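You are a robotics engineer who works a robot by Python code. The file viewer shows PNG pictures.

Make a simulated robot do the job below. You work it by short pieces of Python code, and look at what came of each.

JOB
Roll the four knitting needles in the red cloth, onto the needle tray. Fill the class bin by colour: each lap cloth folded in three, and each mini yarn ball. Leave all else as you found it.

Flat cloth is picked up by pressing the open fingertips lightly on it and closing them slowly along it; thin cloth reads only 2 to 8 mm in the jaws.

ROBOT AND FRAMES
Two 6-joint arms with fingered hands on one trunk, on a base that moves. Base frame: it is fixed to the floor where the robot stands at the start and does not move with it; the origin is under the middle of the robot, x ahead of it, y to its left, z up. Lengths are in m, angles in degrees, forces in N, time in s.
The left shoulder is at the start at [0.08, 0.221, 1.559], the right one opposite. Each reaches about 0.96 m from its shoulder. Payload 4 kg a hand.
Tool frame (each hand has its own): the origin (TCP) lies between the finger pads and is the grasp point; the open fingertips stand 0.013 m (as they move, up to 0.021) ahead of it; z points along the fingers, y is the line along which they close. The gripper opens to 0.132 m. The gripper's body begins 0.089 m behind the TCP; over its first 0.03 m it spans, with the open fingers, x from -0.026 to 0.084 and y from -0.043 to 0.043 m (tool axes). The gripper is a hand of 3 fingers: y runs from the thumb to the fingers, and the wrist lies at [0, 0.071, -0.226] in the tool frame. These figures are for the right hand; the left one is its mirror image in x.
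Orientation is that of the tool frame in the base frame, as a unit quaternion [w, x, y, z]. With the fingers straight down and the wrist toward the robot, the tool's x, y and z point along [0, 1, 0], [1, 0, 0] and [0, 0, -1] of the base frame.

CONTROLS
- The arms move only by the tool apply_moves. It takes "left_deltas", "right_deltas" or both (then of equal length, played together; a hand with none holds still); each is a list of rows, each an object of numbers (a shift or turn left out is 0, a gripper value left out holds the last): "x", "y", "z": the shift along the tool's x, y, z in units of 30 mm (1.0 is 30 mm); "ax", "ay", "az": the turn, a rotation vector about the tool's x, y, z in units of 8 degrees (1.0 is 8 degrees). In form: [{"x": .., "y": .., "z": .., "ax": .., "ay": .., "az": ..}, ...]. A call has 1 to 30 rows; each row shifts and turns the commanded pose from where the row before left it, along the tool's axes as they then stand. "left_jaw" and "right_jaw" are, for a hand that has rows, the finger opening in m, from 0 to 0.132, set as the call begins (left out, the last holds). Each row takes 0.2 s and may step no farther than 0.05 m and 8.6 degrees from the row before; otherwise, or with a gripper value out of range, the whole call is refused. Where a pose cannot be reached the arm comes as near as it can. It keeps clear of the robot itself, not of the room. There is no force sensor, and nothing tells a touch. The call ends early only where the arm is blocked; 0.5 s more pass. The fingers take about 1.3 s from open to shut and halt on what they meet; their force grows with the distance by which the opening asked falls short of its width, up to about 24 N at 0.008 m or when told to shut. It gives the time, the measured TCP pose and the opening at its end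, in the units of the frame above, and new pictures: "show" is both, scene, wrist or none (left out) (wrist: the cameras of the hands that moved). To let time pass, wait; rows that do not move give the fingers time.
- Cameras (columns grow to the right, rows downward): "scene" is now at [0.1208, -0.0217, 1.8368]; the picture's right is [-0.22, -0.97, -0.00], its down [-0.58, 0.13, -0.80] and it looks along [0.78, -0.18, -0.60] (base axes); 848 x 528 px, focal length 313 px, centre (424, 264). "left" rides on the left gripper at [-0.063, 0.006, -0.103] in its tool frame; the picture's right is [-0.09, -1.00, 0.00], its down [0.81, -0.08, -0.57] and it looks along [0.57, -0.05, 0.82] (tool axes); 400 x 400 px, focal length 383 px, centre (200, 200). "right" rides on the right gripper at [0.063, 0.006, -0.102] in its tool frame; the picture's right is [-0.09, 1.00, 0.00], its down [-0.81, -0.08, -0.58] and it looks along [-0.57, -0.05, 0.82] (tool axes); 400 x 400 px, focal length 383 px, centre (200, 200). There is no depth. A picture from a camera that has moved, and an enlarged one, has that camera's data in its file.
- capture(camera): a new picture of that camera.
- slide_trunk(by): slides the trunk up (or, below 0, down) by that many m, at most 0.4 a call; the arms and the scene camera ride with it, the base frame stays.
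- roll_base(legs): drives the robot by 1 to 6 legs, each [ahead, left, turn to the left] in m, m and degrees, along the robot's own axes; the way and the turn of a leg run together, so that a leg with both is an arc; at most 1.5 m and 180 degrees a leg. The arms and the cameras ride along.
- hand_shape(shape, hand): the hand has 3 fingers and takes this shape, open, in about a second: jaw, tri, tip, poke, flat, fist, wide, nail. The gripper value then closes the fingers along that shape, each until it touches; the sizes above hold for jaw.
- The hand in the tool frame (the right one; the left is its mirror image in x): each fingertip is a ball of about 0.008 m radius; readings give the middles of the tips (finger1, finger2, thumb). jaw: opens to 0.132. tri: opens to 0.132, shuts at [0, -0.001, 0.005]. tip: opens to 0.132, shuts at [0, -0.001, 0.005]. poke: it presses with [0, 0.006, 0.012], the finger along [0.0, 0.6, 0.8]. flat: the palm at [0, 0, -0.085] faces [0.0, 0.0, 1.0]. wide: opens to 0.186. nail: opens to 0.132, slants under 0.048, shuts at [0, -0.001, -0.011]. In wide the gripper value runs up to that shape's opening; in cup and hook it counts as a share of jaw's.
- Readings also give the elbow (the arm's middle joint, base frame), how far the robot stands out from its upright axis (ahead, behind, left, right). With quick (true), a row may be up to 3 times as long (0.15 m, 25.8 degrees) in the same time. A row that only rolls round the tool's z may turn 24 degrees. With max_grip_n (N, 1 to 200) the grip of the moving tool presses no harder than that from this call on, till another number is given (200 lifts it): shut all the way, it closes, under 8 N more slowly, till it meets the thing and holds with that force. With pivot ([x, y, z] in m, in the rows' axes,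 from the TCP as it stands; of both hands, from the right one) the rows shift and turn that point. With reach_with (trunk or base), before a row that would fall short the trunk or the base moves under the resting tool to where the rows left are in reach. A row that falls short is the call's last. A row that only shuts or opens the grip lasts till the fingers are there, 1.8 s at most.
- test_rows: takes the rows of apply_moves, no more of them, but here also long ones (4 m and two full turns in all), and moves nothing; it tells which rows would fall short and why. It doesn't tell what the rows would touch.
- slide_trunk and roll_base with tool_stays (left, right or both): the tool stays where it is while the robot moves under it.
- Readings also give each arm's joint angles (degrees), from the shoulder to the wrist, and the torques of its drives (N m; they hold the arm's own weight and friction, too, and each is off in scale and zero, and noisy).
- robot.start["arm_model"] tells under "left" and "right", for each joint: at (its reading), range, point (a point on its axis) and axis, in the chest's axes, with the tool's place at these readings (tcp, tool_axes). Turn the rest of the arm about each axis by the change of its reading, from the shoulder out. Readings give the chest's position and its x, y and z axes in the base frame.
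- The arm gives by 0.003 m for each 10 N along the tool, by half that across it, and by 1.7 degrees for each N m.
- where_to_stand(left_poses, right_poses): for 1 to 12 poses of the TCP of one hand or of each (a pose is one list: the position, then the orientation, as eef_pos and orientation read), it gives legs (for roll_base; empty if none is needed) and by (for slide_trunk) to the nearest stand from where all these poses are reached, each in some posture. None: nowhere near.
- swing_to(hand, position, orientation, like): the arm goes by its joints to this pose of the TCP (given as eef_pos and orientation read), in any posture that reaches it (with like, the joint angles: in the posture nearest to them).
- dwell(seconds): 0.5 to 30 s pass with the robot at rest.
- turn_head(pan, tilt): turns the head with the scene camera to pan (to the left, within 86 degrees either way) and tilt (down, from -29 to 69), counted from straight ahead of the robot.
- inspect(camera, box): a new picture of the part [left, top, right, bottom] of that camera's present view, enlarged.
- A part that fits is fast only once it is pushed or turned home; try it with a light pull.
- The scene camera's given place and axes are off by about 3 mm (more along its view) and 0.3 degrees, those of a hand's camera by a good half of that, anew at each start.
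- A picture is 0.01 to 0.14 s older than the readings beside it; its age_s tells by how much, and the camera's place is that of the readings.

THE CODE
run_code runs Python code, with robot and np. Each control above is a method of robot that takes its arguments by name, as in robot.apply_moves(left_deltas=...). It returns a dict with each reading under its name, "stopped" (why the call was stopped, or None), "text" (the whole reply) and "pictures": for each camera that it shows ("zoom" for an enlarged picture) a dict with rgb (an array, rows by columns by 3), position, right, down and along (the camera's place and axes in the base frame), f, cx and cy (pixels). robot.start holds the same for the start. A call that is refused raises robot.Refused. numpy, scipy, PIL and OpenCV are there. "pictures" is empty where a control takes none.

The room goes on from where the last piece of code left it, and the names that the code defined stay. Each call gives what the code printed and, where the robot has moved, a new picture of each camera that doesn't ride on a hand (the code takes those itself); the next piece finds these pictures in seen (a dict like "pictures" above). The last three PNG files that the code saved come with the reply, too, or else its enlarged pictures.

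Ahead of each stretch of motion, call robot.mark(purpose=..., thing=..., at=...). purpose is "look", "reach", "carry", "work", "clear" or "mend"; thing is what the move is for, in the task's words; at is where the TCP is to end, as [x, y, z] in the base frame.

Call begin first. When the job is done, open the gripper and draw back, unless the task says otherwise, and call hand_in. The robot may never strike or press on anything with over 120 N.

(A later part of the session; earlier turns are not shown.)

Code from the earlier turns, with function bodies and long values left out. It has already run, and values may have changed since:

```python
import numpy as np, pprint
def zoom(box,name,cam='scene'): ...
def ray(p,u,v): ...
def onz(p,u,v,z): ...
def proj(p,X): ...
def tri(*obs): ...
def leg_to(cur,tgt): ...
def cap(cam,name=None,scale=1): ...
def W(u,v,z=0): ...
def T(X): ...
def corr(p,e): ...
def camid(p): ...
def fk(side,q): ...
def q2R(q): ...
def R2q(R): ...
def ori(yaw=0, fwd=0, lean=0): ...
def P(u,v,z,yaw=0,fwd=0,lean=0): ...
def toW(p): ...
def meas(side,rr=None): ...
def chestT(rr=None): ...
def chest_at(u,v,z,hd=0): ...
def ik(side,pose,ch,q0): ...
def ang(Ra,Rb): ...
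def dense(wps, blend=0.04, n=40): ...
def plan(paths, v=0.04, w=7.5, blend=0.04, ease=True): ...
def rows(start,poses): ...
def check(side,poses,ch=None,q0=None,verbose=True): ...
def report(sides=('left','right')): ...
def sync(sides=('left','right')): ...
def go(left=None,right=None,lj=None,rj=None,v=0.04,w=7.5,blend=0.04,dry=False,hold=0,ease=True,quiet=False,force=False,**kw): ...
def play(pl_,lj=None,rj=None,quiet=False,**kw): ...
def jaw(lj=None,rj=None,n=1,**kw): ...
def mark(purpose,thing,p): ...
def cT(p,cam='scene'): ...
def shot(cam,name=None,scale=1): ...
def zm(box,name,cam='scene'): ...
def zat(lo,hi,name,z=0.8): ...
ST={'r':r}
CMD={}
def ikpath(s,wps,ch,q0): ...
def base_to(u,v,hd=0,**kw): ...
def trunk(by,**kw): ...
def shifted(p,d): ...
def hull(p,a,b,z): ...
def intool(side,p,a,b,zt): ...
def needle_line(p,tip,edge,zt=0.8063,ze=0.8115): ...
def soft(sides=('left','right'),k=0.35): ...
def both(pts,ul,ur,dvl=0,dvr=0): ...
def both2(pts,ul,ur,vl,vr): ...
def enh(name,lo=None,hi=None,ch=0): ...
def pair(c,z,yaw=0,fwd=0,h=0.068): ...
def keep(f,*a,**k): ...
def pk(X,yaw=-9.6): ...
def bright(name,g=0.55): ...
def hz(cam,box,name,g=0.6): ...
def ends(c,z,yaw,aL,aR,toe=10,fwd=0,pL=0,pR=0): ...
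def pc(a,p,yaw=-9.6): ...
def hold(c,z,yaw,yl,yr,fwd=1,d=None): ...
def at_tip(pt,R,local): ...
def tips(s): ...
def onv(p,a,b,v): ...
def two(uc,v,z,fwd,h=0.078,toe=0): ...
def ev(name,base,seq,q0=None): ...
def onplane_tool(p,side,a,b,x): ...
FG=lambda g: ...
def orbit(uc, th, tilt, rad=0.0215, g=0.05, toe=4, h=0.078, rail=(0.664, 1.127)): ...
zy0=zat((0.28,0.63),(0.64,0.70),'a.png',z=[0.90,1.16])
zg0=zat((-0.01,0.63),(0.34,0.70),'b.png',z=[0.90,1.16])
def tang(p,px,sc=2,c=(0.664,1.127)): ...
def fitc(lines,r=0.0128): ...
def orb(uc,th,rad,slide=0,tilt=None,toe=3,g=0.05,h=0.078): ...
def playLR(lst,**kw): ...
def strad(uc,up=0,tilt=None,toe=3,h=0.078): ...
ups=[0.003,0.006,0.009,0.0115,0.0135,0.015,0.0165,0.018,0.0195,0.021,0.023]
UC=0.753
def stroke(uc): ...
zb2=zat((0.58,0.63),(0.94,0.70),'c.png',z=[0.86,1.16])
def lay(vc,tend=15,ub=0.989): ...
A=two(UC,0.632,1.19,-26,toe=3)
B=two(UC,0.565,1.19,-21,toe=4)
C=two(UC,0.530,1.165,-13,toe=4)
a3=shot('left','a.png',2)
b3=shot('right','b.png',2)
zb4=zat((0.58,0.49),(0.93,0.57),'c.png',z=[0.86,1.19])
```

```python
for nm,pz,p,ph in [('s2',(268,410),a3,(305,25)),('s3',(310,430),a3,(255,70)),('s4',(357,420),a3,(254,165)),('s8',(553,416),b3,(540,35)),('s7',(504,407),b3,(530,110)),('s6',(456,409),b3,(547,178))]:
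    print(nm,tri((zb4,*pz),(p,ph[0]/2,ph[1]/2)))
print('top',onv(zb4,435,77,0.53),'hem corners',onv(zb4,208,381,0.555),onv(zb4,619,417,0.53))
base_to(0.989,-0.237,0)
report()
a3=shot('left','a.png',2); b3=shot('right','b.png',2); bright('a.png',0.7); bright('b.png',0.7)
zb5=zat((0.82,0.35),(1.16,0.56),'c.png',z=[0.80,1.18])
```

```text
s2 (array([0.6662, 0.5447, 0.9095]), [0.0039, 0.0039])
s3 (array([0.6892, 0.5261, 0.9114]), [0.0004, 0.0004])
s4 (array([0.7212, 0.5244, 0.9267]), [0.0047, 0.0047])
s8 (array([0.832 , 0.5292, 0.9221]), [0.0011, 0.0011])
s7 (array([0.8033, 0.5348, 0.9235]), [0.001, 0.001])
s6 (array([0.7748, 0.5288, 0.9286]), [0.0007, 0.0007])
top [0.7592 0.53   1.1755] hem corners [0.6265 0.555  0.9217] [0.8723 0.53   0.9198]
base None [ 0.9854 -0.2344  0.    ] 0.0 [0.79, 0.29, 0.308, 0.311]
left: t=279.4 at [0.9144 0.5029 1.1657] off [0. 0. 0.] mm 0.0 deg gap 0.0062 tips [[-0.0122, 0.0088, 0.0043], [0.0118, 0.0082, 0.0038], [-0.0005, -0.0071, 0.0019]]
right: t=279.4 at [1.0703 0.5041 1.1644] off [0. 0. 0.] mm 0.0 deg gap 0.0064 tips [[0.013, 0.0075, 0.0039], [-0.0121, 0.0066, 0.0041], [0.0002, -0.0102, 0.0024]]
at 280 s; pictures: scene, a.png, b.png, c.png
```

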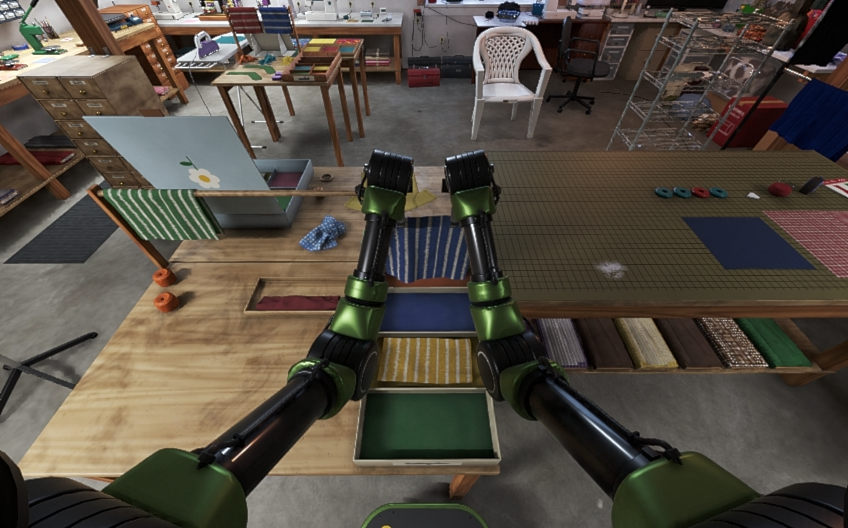

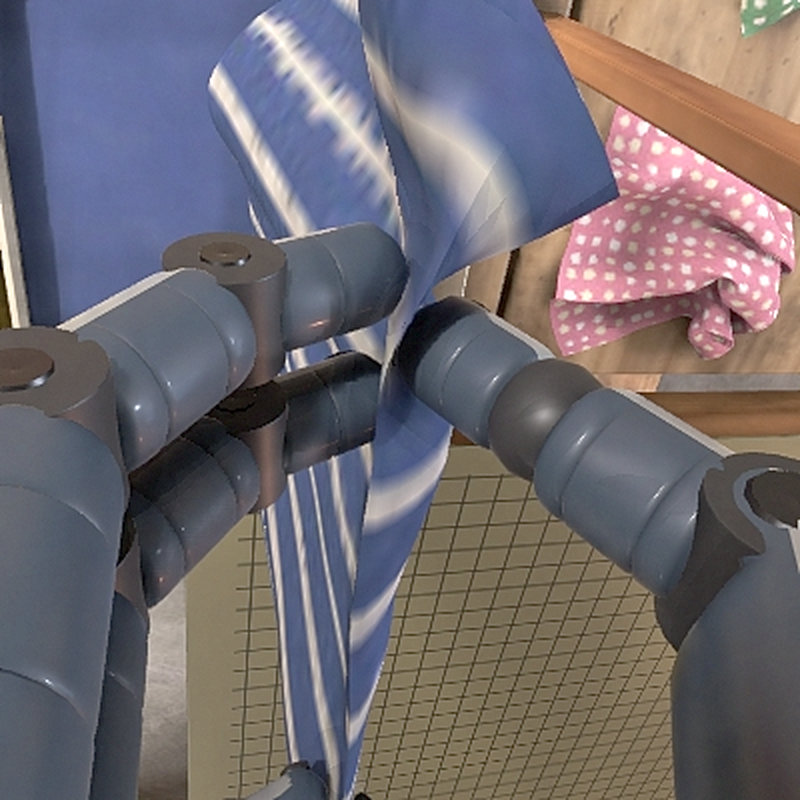

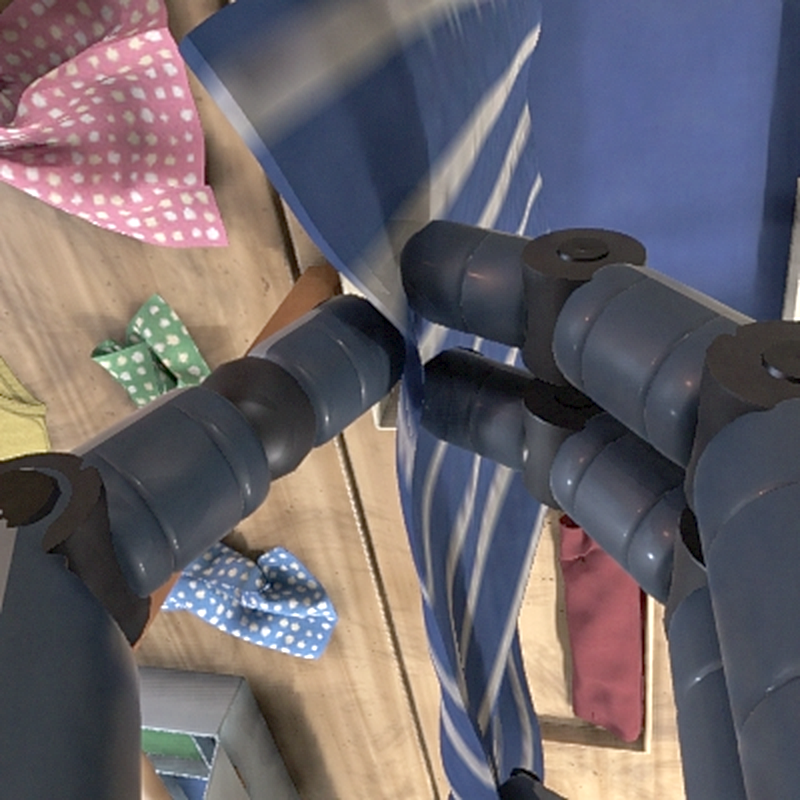

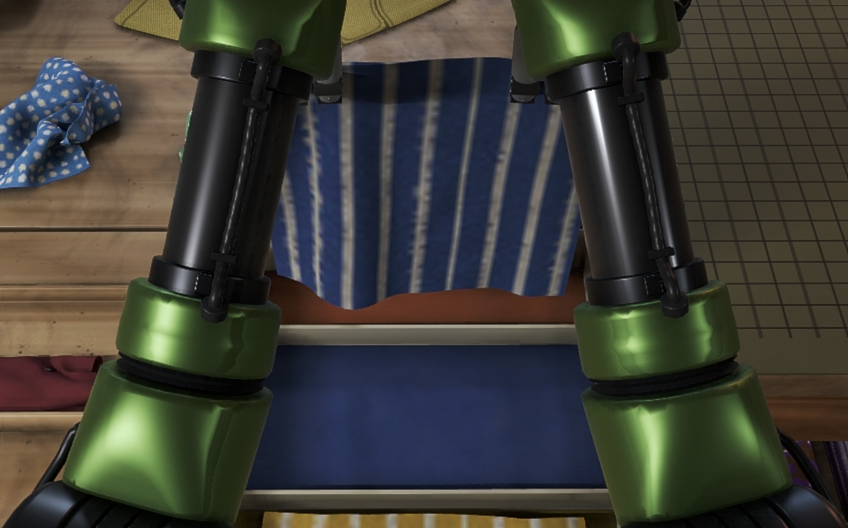

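```python
print('far divider top',onz(zb5,430,326,0.8275),'foot',onz(zb5,430,345,0.804),'near divider top',onz(zb5,430,490,0.8275))
Ws=lay(0.4575,3,0.991)
go(left=[w[0] for w in Ws],right=[w[1] for w in Ws],v=0.02,blend=0.0,dry=True)
mark('work','blue lap cloth',Ws[3][0])
go(left=[w[0] for w in Ws[:3]],right=[w[1] for w in Ws[:3]],v=[0.03,0.02,0.022],blend=0.01)
a3=shot('left','a.png',2); b3=shot('right','b.png',2); bright('a.png',0.7); bright('b.png',0.7)
zb6=zat((0.82,0.33),(1.16,0.60),'c.png',z=[0.80,0.93])
```

```text
far divider top [0.9985 0.544  0.8275] foot [0.9987 0.5398 0.804 ] near divider top [0.997  0.3728 0.8275]
  left: n=26 margin 7 at [ -16.   42.    0.   88.  -16.  -80. -165.] err 0.0002 jump 12 end [ -14.   42.    0.   45.  -16.  -48. -155.]
  right: n=26 margin 6 at [ -15.   42.    0.   88.  -15.  -80. -166.] err 0.0002 jump 12 end [ -14.   42.    0.   46.  -16.  -48. -156.]
  left: n=14 margin 7 at [ -16.   42.    0.   88.  -16.  -80. -165.] err 0.0001 jump 3 end [ -18.   18.    0.   92.  -16.  -71. -158.]
  right: n=14 margin 7 at [ -15.   42.    0.   88.  -15.  -80. -165.] err 0.0001 jump 3 end [ -17.   18.    0.   93.  -15.  -71. -159.]
left: t=283.4 at [0.9102 0.3832 0.9334] off [-1.8253  0.1897 -0.6   ] mm 0.3 deg gap 0.0062 tips [[-0.0122, 0.0088, 0.0043], [0.0118, 0.0082, 0.0038], [-0.0005, -0.0071, 0.0019]]
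right: t=283.4 at [1.0666 0.3828 0.9328] off [-3.403  -0.2016 -1.2   ] mm 0.1 deg gap 0.0065 tips [[0.013, 0.0075, 0.0039], [-0.0121, 0.0066, 0.0041], [0.0002, -0.0102, 0.0024]]
at 284 s; pictures: scene, a.png, b.png, c.png
```

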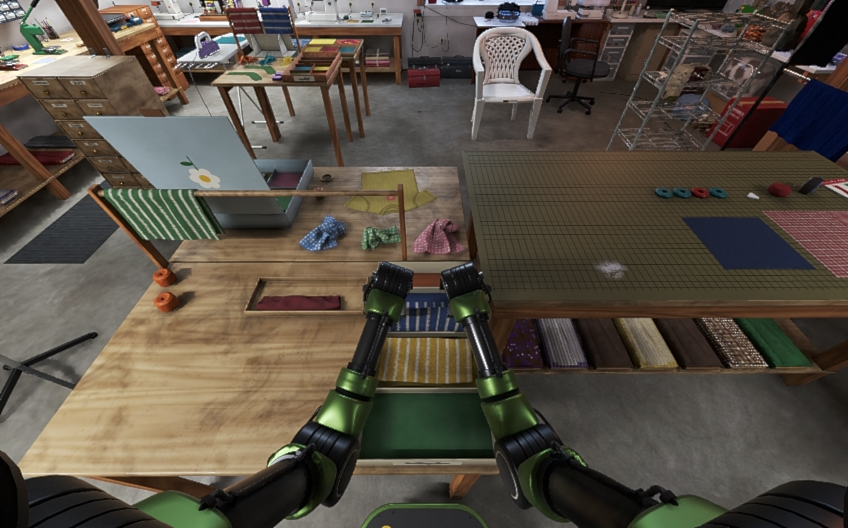

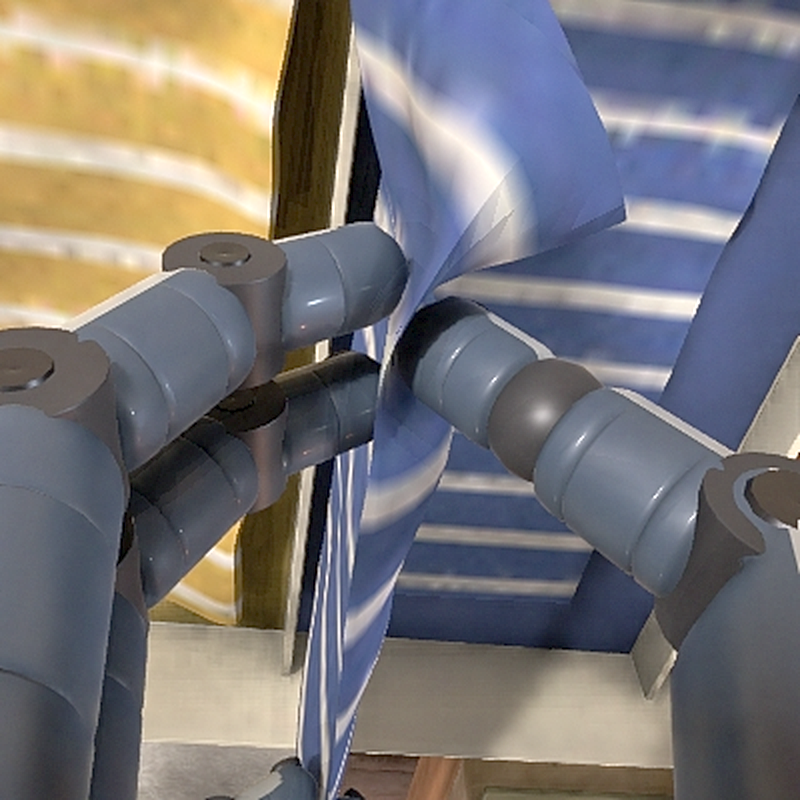

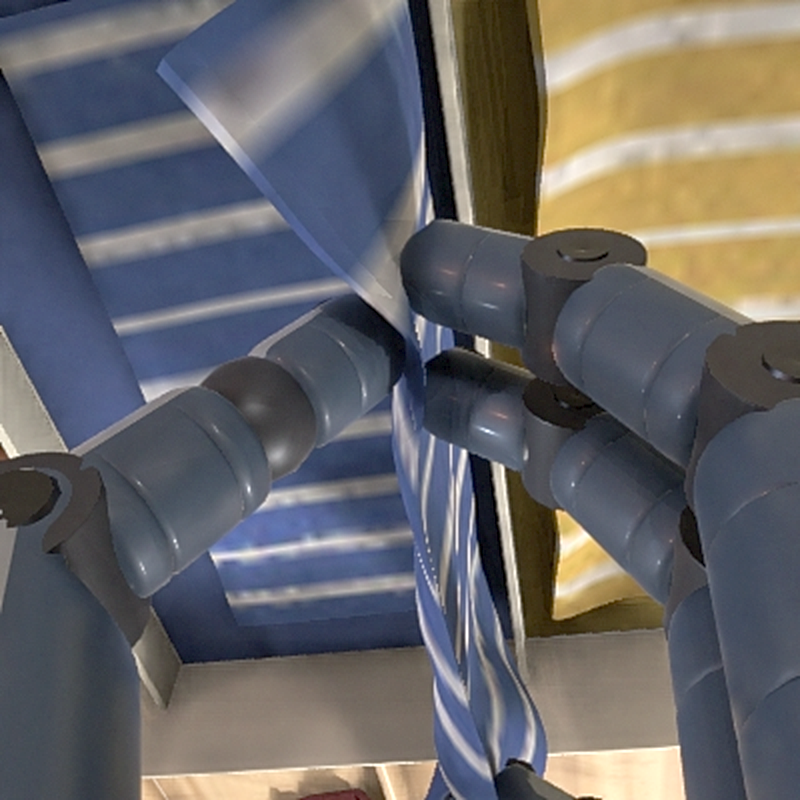

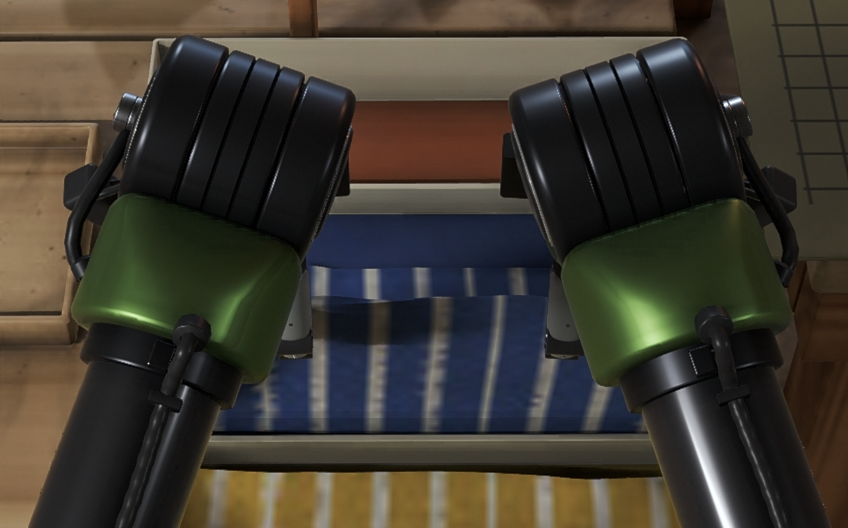

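```python
print([hull(a3,a,b,0.806).round(3) for a,b in [(800,100),(664,400),(572,600)]])
print([hull(b3,a,b,0.806).round(3) for a,b in [(0,70),(143,395),(238,625)]])
w4=two(0.991,0.497,0.833,3,toe=4,h=0.079)
go(left=[w4[0]],right=[w4[1]],v=0.02,blend=0.0)
a3=shot('left','a.png',2); b3=shot('right','b.png',2); bright('a.png',0.7); bright('b.png',0.7)
zb6=zat((0.82,0.33),(1.16,0.60),'c.png',z=[0.80,0.88]); bright('c.png',0.7)
```

```text
[array([0.886, 0.502, 0.806]), array([0.996, 0.502, 0.806]), array([1.11 , 0.501, 0.806])]
[array([1.102, 0.499, 0.806]), array([0.987, 0.498, 0.806]), array([0.854, 0.5  , 0.806])]
  left: n=9 margin 14 at [ -18.   19.    0.   89.  -16.  -70. -158.] err 0.0001 jump 11 end [ -14.   45.    0.   30.  -17.  -41. -152.]
  right: n=9 margin 13 at [ -17.   19.    0.   90.  -14.  -70. -159.] err 0.0001 jump 11 end [ -13.   45.    0.   32.  -15.  -42. -155.]
left: t=286.3 at [0.9108 0.4991 0.8331] off [-1.1867  2.1237  0.1   ] mm 0.3 deg gap 0.0063 tips [[-0.0122, 0.0088, 0.0043], [0.0118, 0.0082, 0.0038], [-0.0005, -0.0071, 0.0019]]
right: t=286.3 at [1.0673 0.497  0.8343] off [-2.6918  0.0076  1.3   ] mm 0.1 deg gap 0.0064 tips [[0.013, 0.0075, 0.0039], [-0.0121, 0.0066, 0.0041], [0.0002, -0.0102, 0.0024]]
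at 286 s; pictures: scene, a.png, b.png, c.png
```

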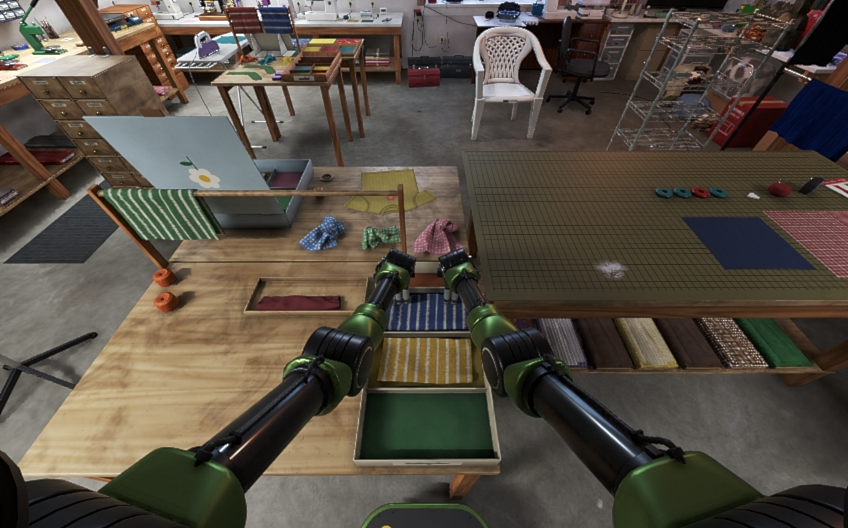

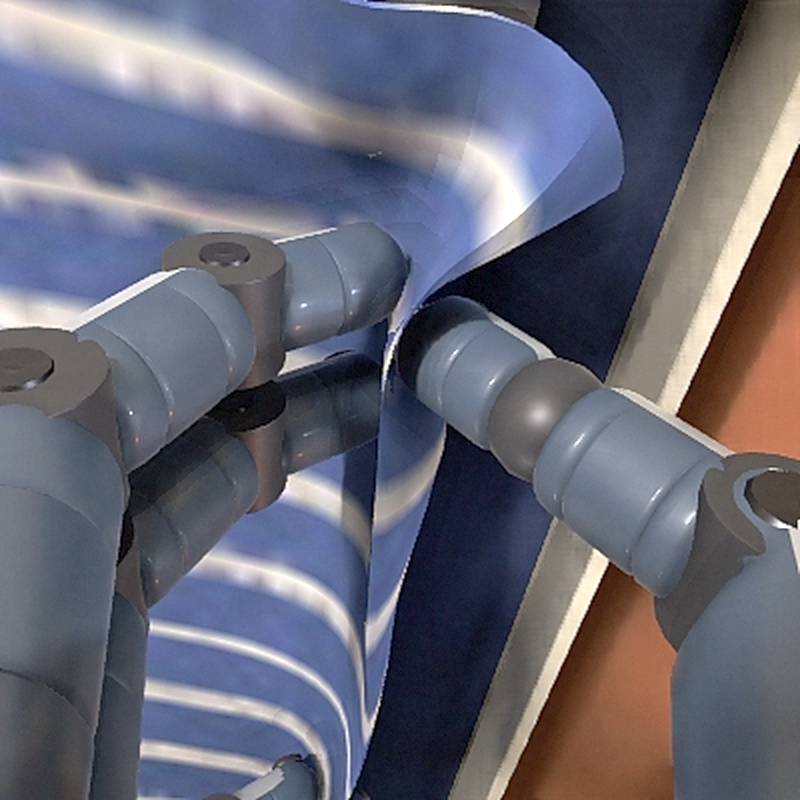

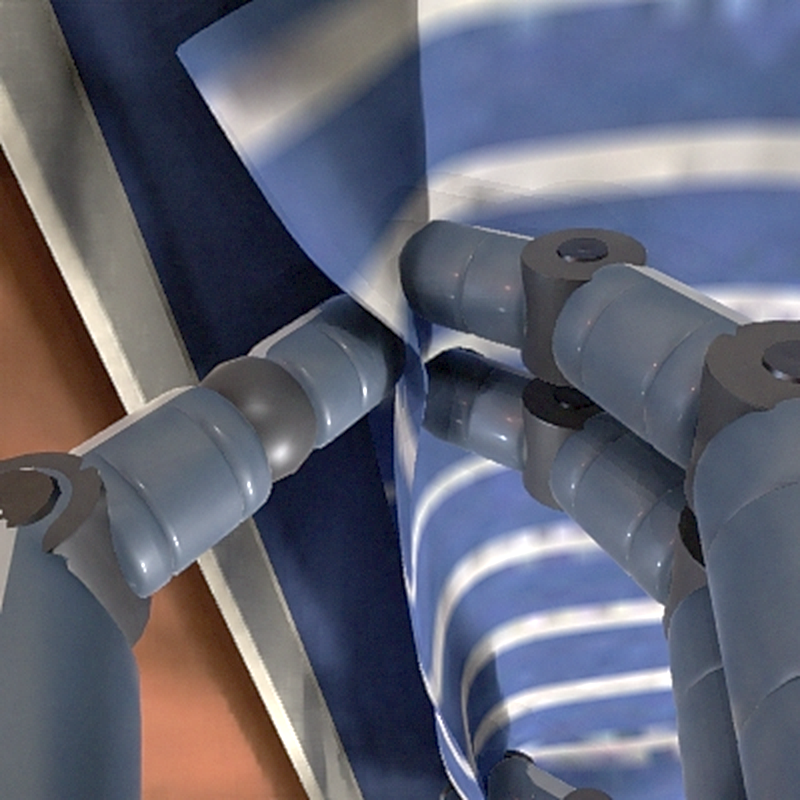

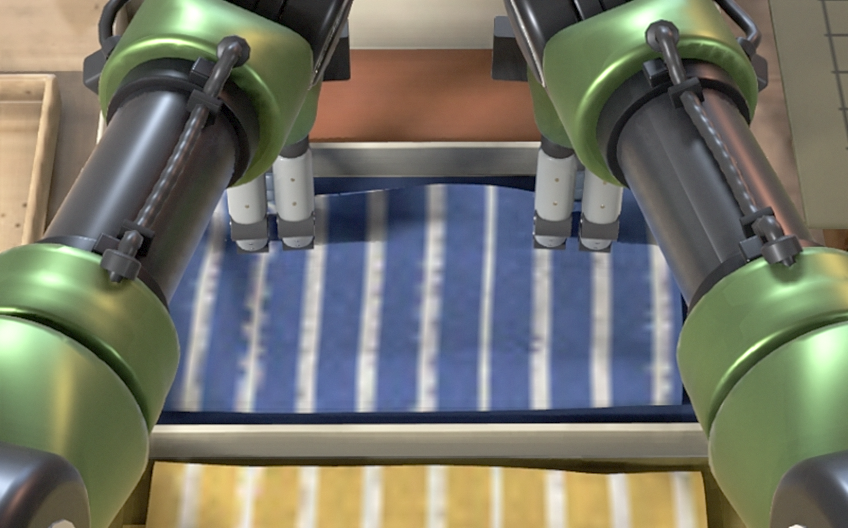

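```python
mark('clear','blue lap cloth',two(0.991,0.518,0.885,0,toe=4)[0])
playLR([two(0.991,v_,z_,t_,toe=4,h=0.079) for v_,z_,t_ in [(0.502,0.833,3),(0.508,0.836,2.5),(0.515,0.844,2),(0.519,0.862,1),(0.519,0.885,-1)]],lj=0.02,rj=0.02)
a3=shot('left','a.png',2); b3=shot('right','b.png',2); bright('a.png',0.7); bright('b.png',0.7)
zb7=zat((0.82,0.33),(1.16,0.60),'c.png',z=[0.80,0.86]); bright('c.png',0.7)
```

```text
left: t=287.9 at [0.9102 0.5199 0.8836] off [-1.8456  0.8932 -1.4   ] mm 0.6 deg gap 0.0198 tips [[-0.0122, 0.0179, 0.0066], [0.0121, 0.0179, 0.0052], [-0.0002, -0.0196, 0.0031]]
right: t=287.9 at [1.0678 0.5198 0.8867] off [-2.1677  0.8389  1.7   ] mm 0.1 deg gap 0.0195 tips [[0.0121, 0.0179, 0.0058], [-0.0123, 0.0185, 0.0056], [0.0003, -0.0188, 0.0037]]
at 288 s; pictures: scene, a.png, b.png, c.png
```

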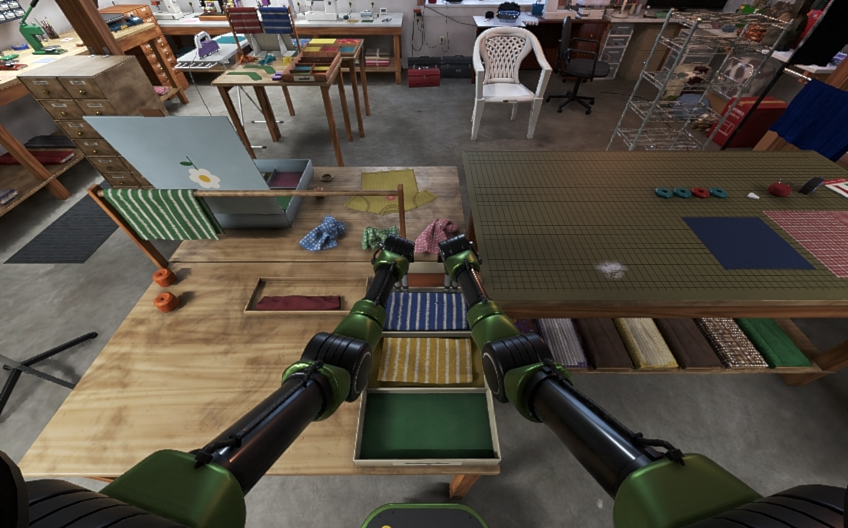

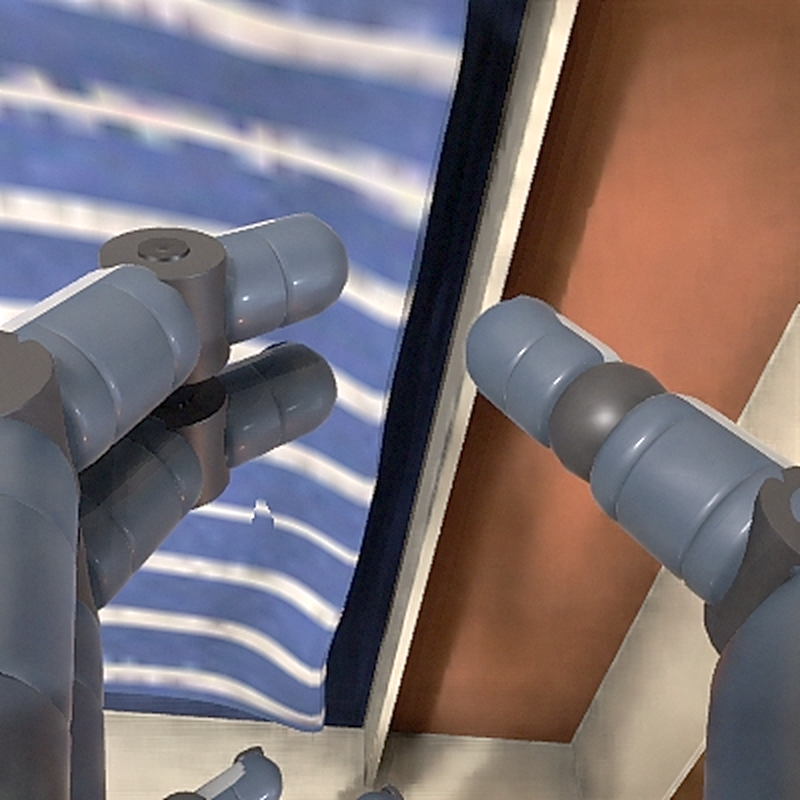

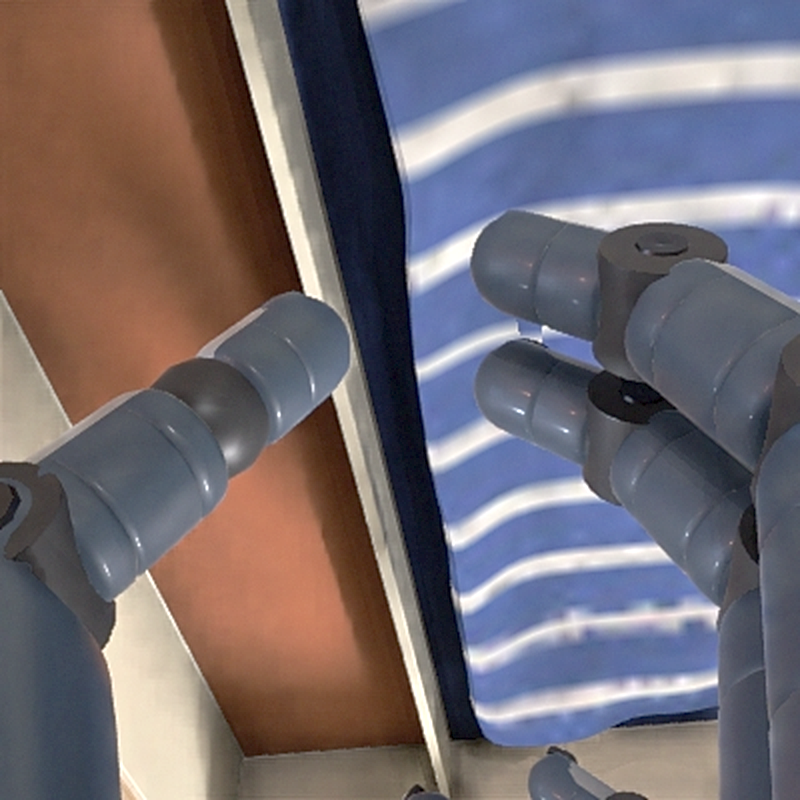

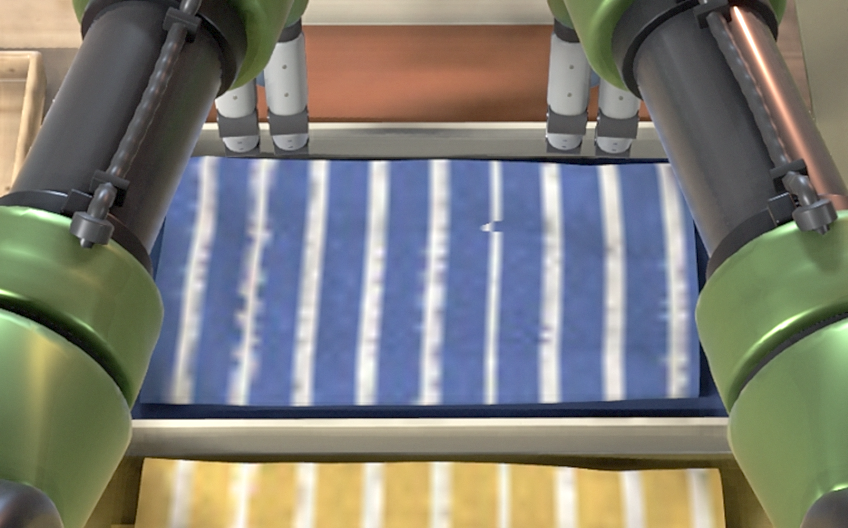

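```python
print('blue outline',[onz(zb7,a,b,z).round(3) for a,b,z in [(143,402,0.815),(430,406,0.815),(699,396,0.815),(668,164,0.822),(430,160,0.822),(200,157,0.822)]])
print('green from earlier', onv(zg0,152,125,0.664), onv(zg0,733,125,0.664),'s5',onv(zg0,450,115,0.66),'hem',[onv(zg0,a,b,0.648).round(3) for a,b in [(290,412),(400,409),(510,414),(680,407),(756,416)]])
for base in ((0.989,-0.30,1.42),(0.989,-0.34,1.42),(0.989,-0.38,1.42)):
    q=np.array(ST['r']['right_joint angles']); out=[]
    for p in [two(0.99,0.18,1.15,-10,toe=4)]+lay(0.113,15):
        q,e,m=ik('right',p[1],chest_at(*base),q); out.append((round(e,3),round(m),int(q[3])))
    print(base,out)
UC=0.171; TILT=-33
for th,rad in ((-20,0.04),(-25,0.018),(123,0.02)):
    print(ik('left',orb(UC,th,rad,-0.007)[0],chest_at(UC,-0.23,1.42),ST['r']['left_joint angles']))
mark('reach','green lap cloth',orb(UC,-25,0.018,-0.007)[0])
soft()
m_=two(0.989,0.52,1.02,-10,toe=4,h=0.079); n_=two(0.987,0.545,1.168,-27,toe=4,h=0.079)
go(left=[m_[0],n_[0]],right=[m_[1],n_[1]],lj=0.05,rj=0.05,v=0.045,blend=0.06,max_grip_n=200)
zb8=zat((0.82,0.18),(1.16,0.60),'a.png',z=[0.80,0.86]); bright('a.png',0.7)
```

```text
blue outline [array([0.857, 0.389, 0.815]), array([0.992, 0.387, 0.815]), array([1.118, 0.393, 0.815]), array([1.114, 0.523, 0.822]), array([0.992, 0.526, 0.822]), array([0.875, 0.527, 0.822])]
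green from earlier [0.0333 0.664  1.1284] [0.305  0.664  1.1295] s5 [0.1755 0.66   1.1377] hem [array([0.052, 0.648, 0.954]), array([0.111, 0.648, 0.956]), array([0.168, 0.648, 0.953]), array([0.259, 0.648, 0.959]), array([0.298, 0.648, 0.952])]
(0.989, -0.3, 1.42) [(0.0, 6, 137), (0.0, 11, 136), (0.0, 13, 134), (0.0, 13, 134), (0.0, 17, 98), (0.0, 16, 98), (0.0, 16, 105)]
(0.989, -0.34, 1.42) [(0.0, 6, 130), (0.0, 10, 130), (0.0, 13, 128), (0.0, 17, 130), (0.0, 16, 91), (0.0, 15, 90), (0.0, 15, 98)]
(0.989, -0.38, 1.42) [(0.0, 6, 124), (0.0, 9, 123), (0.0, 11, 122), (0.0, 22, 125), (0.0, 14, 84), (0.0, 14, 82), (0.0, 14, 91)]
(array([ -12.6936,   64.3334,    0.    ,   39.1734,  -27.2734,  -34.3816,
       -152.2912]), 6.553339079859033e-05, 19.70875546644851)
(array([ -12.8079,   61.5157,    0.    ,   41.2275,  -27.9771,  -33.7594,
       -151.4741]), 2.796242896774771e-05, 20.525922567136803)
(array([ -13.4755,   52.3029,    0.    ,   56.4373,  -25.3108,  -39.4126,
       -155.0162]), 7.701222736181614e-06, 16.983821465233518)
  left: n=8 margin 10 at [ -16.   40.    0.   89.  -21.  -64. -162.] err 0.0001 jump 11 end [ -16.   40.    0.   89.  -21.  -64. -162.]
  right: n=8 margin 9 at [ -16.   40.    0.   89.  -20.  -64. -163.] err 0.0001 jump 10 end [ -16.   40.    0.   89.  -20.  -64. -163.]
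left: t=290.1 at [0.9085 0.5433 1.1684] off [ 0.5376 -1.6872  0.4   ] mm 0.3 deg gap 0.0494 tips [[-0.0123, 0.0326, 0.0061], [0.0124, 0.033, 0.0051], [-0.0006, -0.0344, 0.0046]]
right: t=290.1 at [1.0657 0.542  1.1665] off [-0.2538 -2.9905 -1.5   ] mm 0.1 deg gap 0.0497 tips [[0.0121, 0.0329, 0.0057], [-0.012, 0.0329, 0.0056], [0.0, -0.0333, 0.0035]]
at 290 s; pictures: scene, a.png
```

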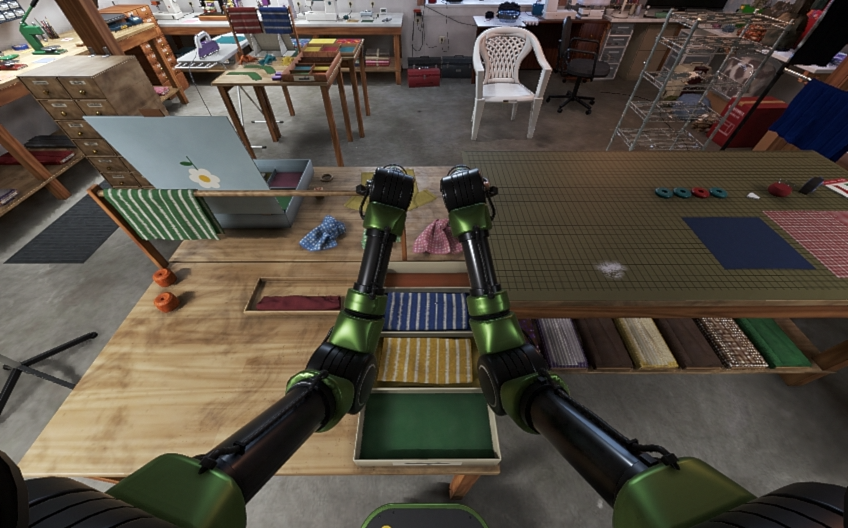

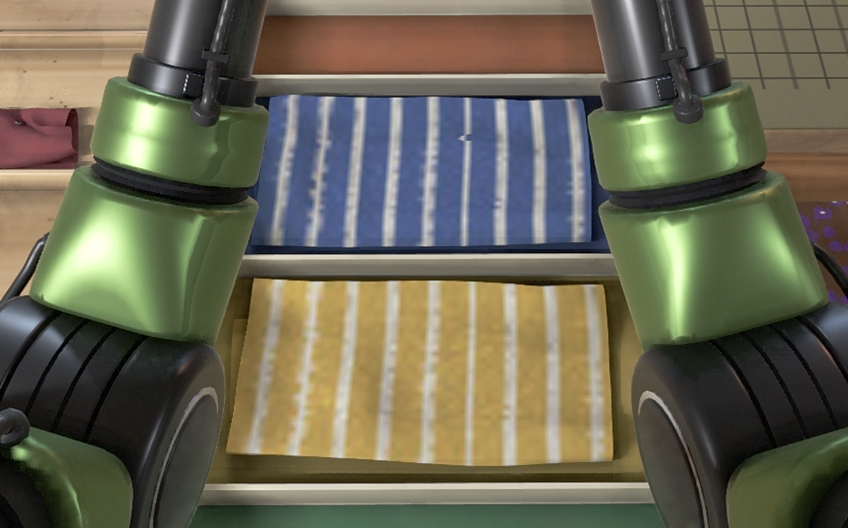

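```python
base_to(0.170,-0.233,0)
report()
zg1=zat((-0.05,0.63),(0.45,0.80),'c.png',z=[0.90,1.30])
a1=shot('left','a.png',2); b1=shot('right','b.png',2); bright('a.png',0.7); bright('b.png',0.7)
```

```text
base stopped in leg 1: the robot was blocked (the scanner: something stands in the base's way); the commanded pose is now the measured one [ 0.2048 -0.2349  0.    ] -0.5 [0.826, 0.29, 0.31, 0.31]
STOPPED: stopped in leg 1: the robot was blocked (the scanner: something stands in the base's way); the commanded pose is now the measured one
left: t=298.8 at [0.1314 0.5473 1.1686] off [0. 0. 0.] mm 0.0 deg gap 0.0494 tips [[-0.0123, 0.0326, 0.0061], [0.0124, 0.033, 0.0051], [-0.0006, -0.0344, 0.0046]]
right: t=298.8 at [0.2885 0.5476 1.1658] off [0. 0. 0.] mm 0.0 deg gap 0.0497 tips [[0.0121, 0.0329, 0.0057], [-0.012, 0.0329, 0.0056], [0.0, -0.0333, 0.0035]]
at 299 s; pictures: scene, c.png, a.png, b.png
```

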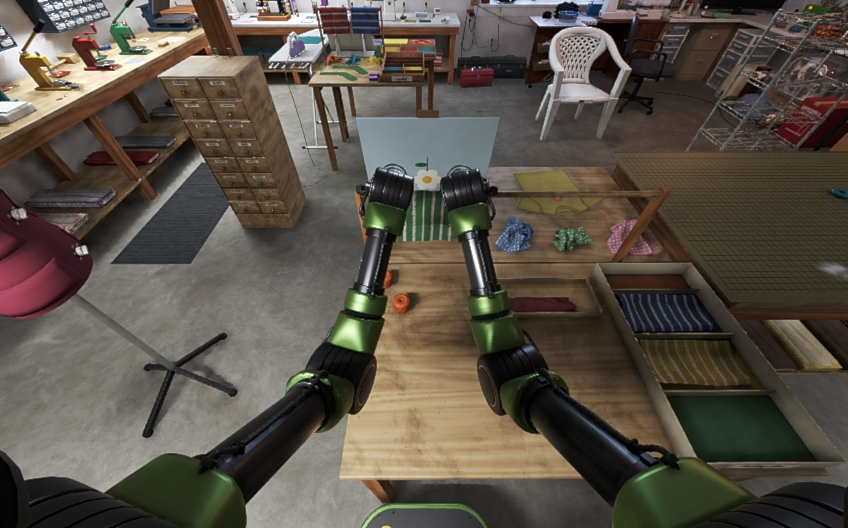

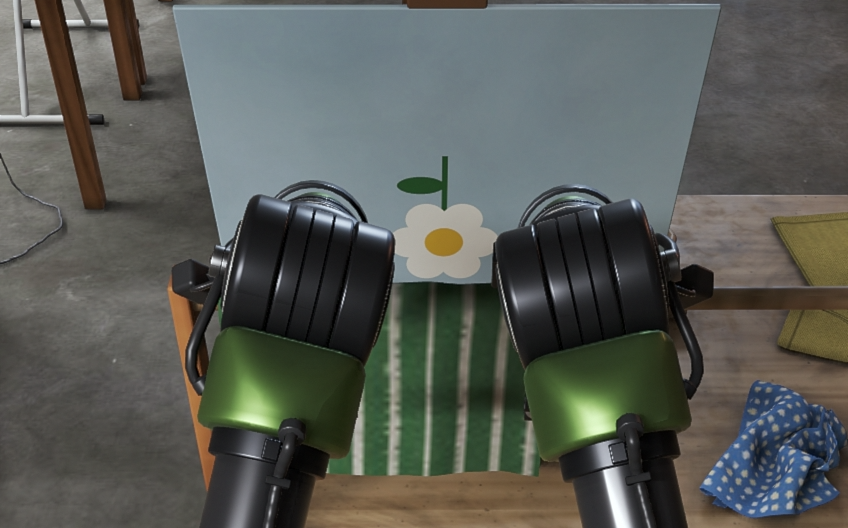

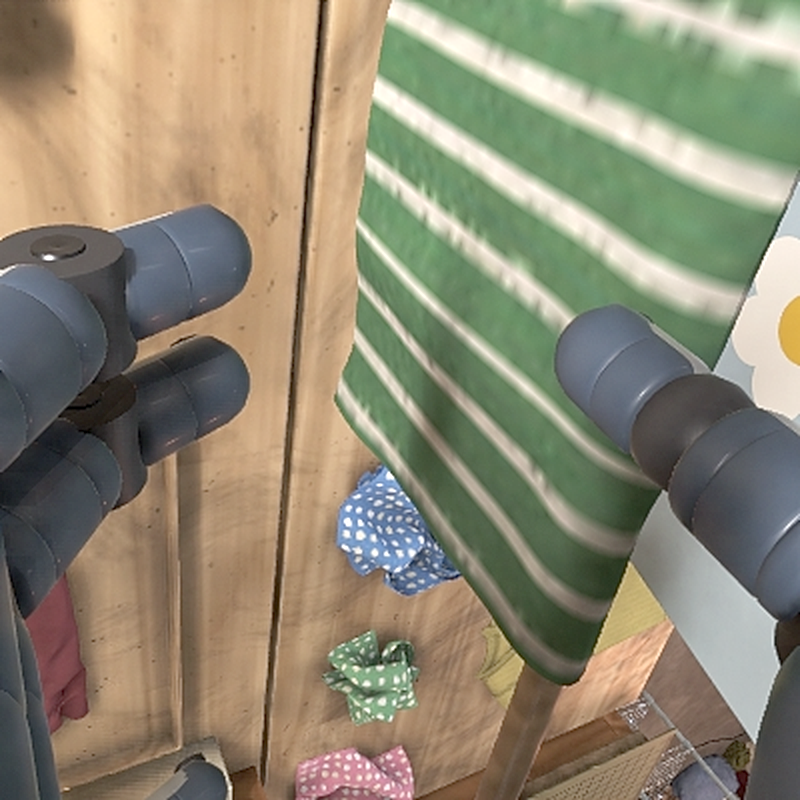

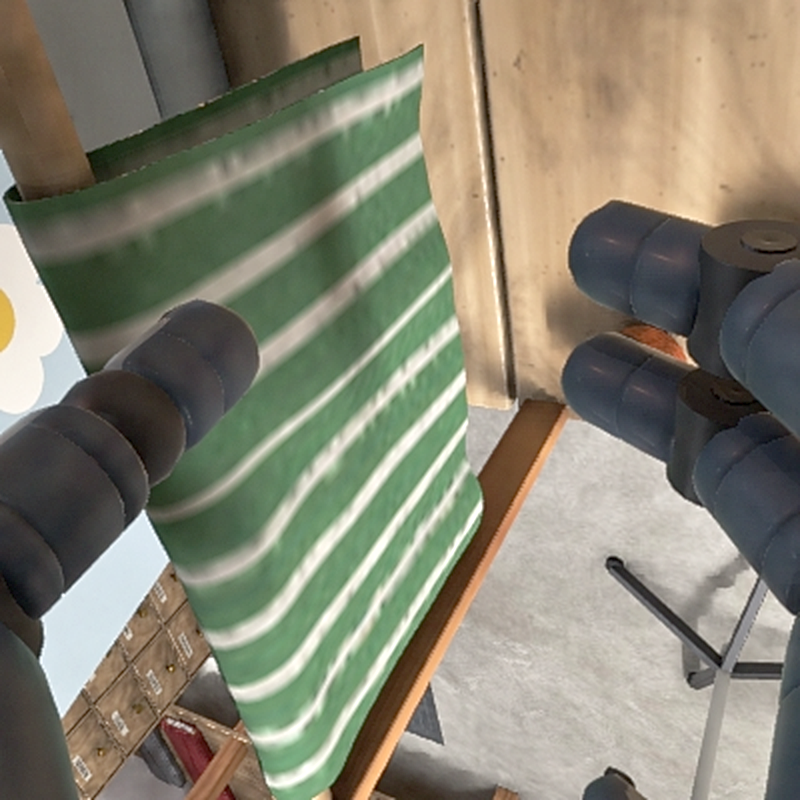

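```python
sN=shot('scene'); sO=dict(sN); sO['position']=zy0['position']
print('lid top left',tri((zg1,174,5),(sO,266,126)),'right',tri((zg1,720,5),(sO,412,125)))
print('stripes',[onv(zg1,a,b,0.66).round(3) for a,b in [(395,295),(432,295),(468,295)]],'hem',[onv(zg1,a,b,0.648).round(3) for a,b in [(350,473),(430,476),(490,470),(539,475)]])
def onu(p,a,b,u):
    r_=ray(p,a,b); o,d=(r_ if isinstance(r_,tuple) else (p['position'],r_)); return o+d*(u-o[0])/d[0]
print('right cam corners front/back/top',[onu(b1,a/2,b/2,0.303).round(3) for a,b in [(424,45),(359,38),(5,195)]])
def stroke(uc):
    d=-28-TILT
    return ([orb(uc,-29+d,0.026,-0.006),orb(uc,-30+d,0.020,-0.007),orb(uc,-30+d,0.0183,-0.007),orb(uc,-30+d,0.0185,-0.004),orb(uc,-30+d,0.019,0)]
      +[orb(uc,th+d,0.019) for th in np.linspace(-30,118,10)[1:]]
      +[orb(uc,134+d,0.0183),orb(uc,148+d,0.018),orb(uc,148+d,0.018,0.005),orb(uc,148+d,0.018,0.009),orb(uc,148+d,0.024,0.008),orb(uc,138+d,0.029,0.002)])
UC=0.170
A=two(UC+0.004,0.625,1.192,-32,toe=3); B=orb(UC,3,0.046); C=orb(UC,-19,0.036,-0.002)
seq=[A,B,C]+stroke(UC)+[strad(UC),strad(UC,0.023),two(UC,0.63,1.19,-31,toe=3),two(UC+0.01,0.53,1.19,-22,toe=4),two(0.205,0.35,1.155,-10,toe=4)]
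for k,s in enumerate(('left','right')): check(s,[p[k] for p in seq])
```

```text
lid top left (array([0.0078, 0.8097, 1.2911]), [0.0016, 0.0016]) right (array([0.4181, 0.7815, 1.3052]), [0.0, 0.0])
stripes [array([0.176, 0.66 , 1.134]), array([0.205, 0.66 , 1.134]), array([0.233, 0.66 , 1.134])] hem [array([0.133, 0.648, 0.955]), array([0.204, 0.648, 0.952]), array([0.256, 0.648, 0.959]), array([0.3  , 0.648, 0.953])]
right cam corners front/back/top [array([0.303, 0.633, 0.976]), array([0.303, 0.678, 0.947]), array([0.303, 0.677, 1.134])]
  left: n=28 margin 5 at [ -13.   41.    0.   93.  -16.  -74. -167.] err 0.0002 jump 27 end [ -20.   26.    0.  120.  -19.  -99. -167.]
  right: n=28 margin 6 at [ -21.   27.    0.  119.  -19.  -98. -166.] err 0.0002 jump 31 end [ -21.   27.    0.  119.  -19.  -98. -166.]
at 299 s; pictures: none, as the robot has not moved
```

```python
mark('reach','green lap cloth',orb(UC,-25,0.018,-0.007)[0])
go(left=[A[0],B[0],C[0]],right=[A[1],B[1],C[1]],v=[0.04,0.035,0.02],blend=0.02)
a2=shot('left','a.png',2); b2=shot('right','b.png',2); bright('a.png',0.7); bright('b.png',0.7)
```

```text
left: n=7 margin 7 at [ -11.   47.    0.   76.  -18.  -53. -165.] err 0.0000 jump 10 end [  -9.   61.    0.   46.  -21.  -36. -159.]
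  right: n=7 margin 10 at [ -16.   41.    0.   86.  -21.  -62. -162.] err 0.0001 jump 12 end [ -16.   67.    0.   34.  -33.  -33. -146.]
left: t=301.5 at [0.091  0.7038 1.1856] off [ 0.2805 -0.7801  1.046 ] mm 0.3 deg gap 0.0495 tips [[-0.0123, 0.033, 0.0059], [0.0124, 0.033, 0.0051], [-0.0006, -0.0344, 0.0046]]
right: t=301.5 at [0.2483 0.7043 1.1871] off [-0.9705 -0.1869  2.546 ] mm 0.2 deg gap 0.0495 tips [[0.0121, 0.0329, 0.0057], [-0.012, 0.0329, 0.0056], [0.0, -0.0333, 0.0035]]
at 302 s; pictures: scene, a.png, b.png
```

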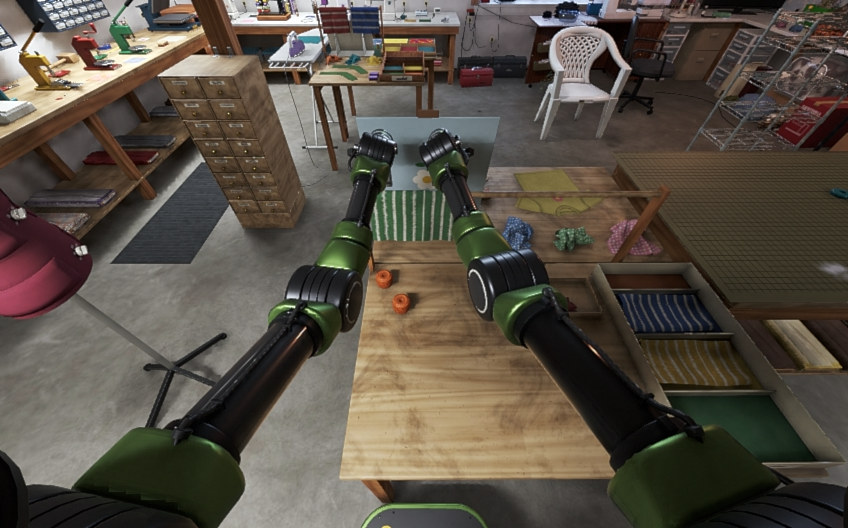

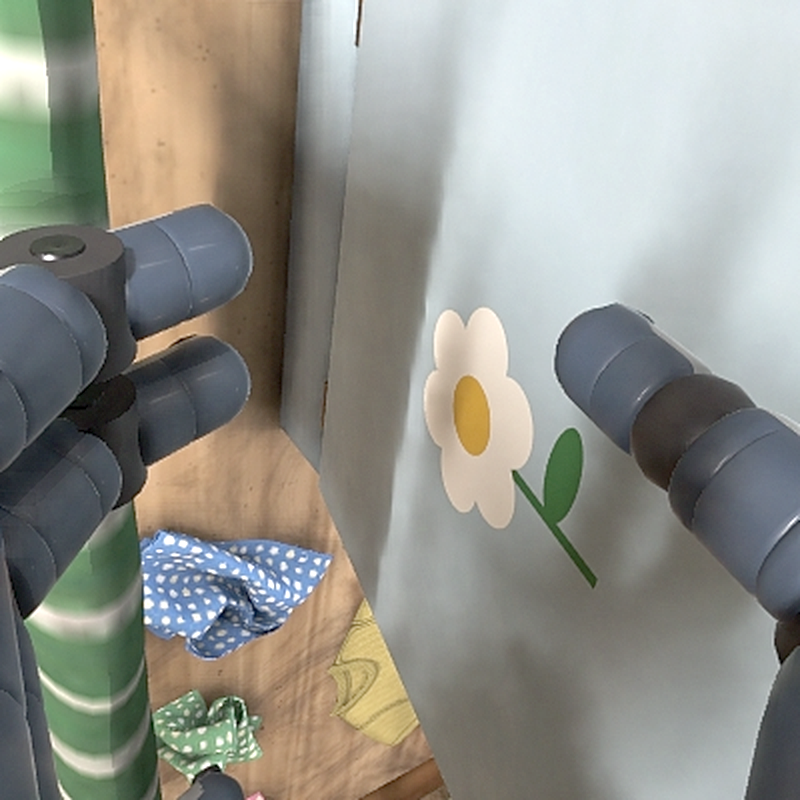

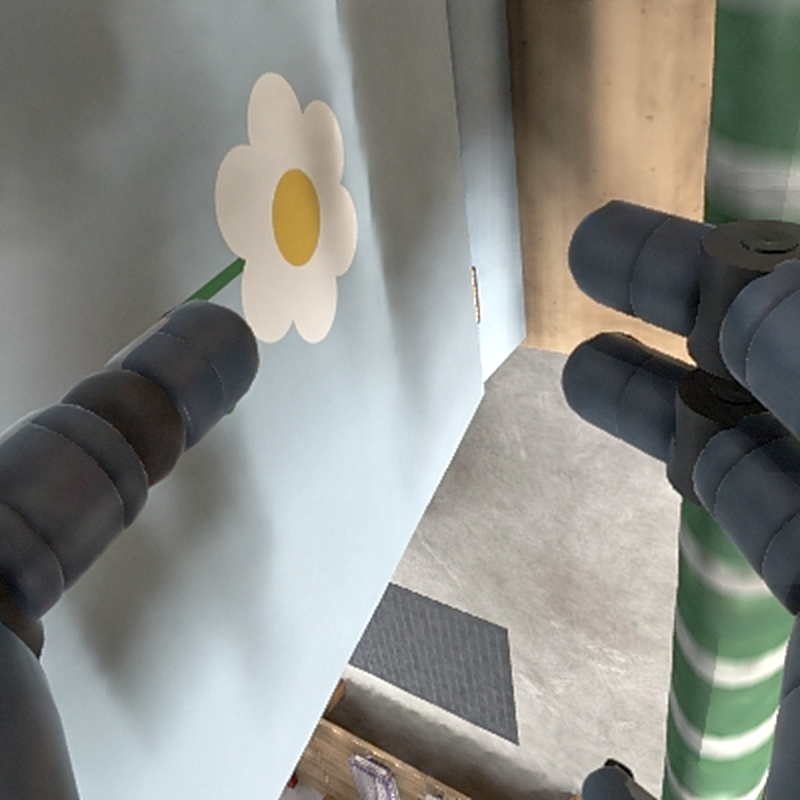

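```python
TL=tang(a2,[(93,0),(103,150),(135,520),(146,660),(160,780),(28,630),(44,710),(62,790)])
TR=tang(b2,[(717,0),(709,150),(681,510),(672,660),(663,790),(786,650),(776,730),(768,790)])
print('flower centre',tri((a2,472/2,416/2),(b2,296/2,217/2)))
```

```text
u=0.051 normal [0.969 0.247] dist from centre 11.2 mm
 u=0.075 normal [0.97  0.245] dist from centre 10.9 mm
 u=0.162 normal [0.968 0.25 ] dist from centre 11.7 mm
 u=0.214 normal [0.968 0.251] dist from centre 11.8 mm
 u=0.274 normal [0.965 0.261] dist from centre 13.4 mm
 u=0.191 normal [0.998 0.066] dist from centre -14.9 mm
 u=0.223 normal [0.998 0.066] dist from centre -14.9 mm
 u=0.263 normal [0.998 0.07 ] dist from centre -14.4 mm
 u=0.289 normal [0.971 0.241] dist from centre 11.6 mm
 u=0.265 normal [0.972 0.237] dist from centre 11.0 mm
 u=0.182 normal [0.972 0.234] dist from centre 10.7 mm
 u=0.128 normal [0.974 0.228] dist from centre 9.8 mm
 u=0.065 normal [0.975 0.223] dist from centre 9.1 mm
 u=0.144 normal [0.999 0.048] dist from centre -16.1 mm
 u=0.112 normal [0.999 0.037] dist from centre -17.7 mm
 u=0.085 normal [1.    0.028] dist from centre -19.0 mm
flower centre (array([0.2157, 0.8361, 1.068 ]), [0.0013, 0.0013])
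at 302 s; pictures: none, as the robot has not moved
```

```python
RAIL=np.array([0.663,1.129])
CMD['right']=(CMD['right'][0]+np.array([0,-0.0015,0.0015]),CMD['right'][1]); CMD['left']=(CMD['left'][0]+np.array([0,0,0.0005]),CMD['left'][1])
mark('work','green lap cloth',stroke(UC)[-1][0])
playLR(stroke(UC))
zg2=zat((0.0,0.63),(0.34,0.70),'c.png',z=[0.86,1.16])
a3=shot('left','a.png',2); b3=shot('right','b.png',2); bright('a.png',0.7); bright('b.png',0.7)
```

```text
left: t=306.1 at [0.0909 0.6725 1.1261] off [ 0.2446  0.4168 -0.7024] mm 0.3 deg gap 0.0503 tips [[-0.0121, 0.033, 0.0041], [0.0116, 0.0338, 0.006], [-0.0006, -0.0344, 0.0046]]
right: t=306.1 at [0.2496 0.6729 1.1282] off [0.2821 0.8381 1.3976] mm 0.1 deg gap 0.0498 tips [[0.0121, 0.0329, 0.0057], [-0.0114, 0.0341, 0.0062], [0.0, -0.0333, 0.0035]]
at 307 s; pictures: scene, c.png, a.png, b.png
```

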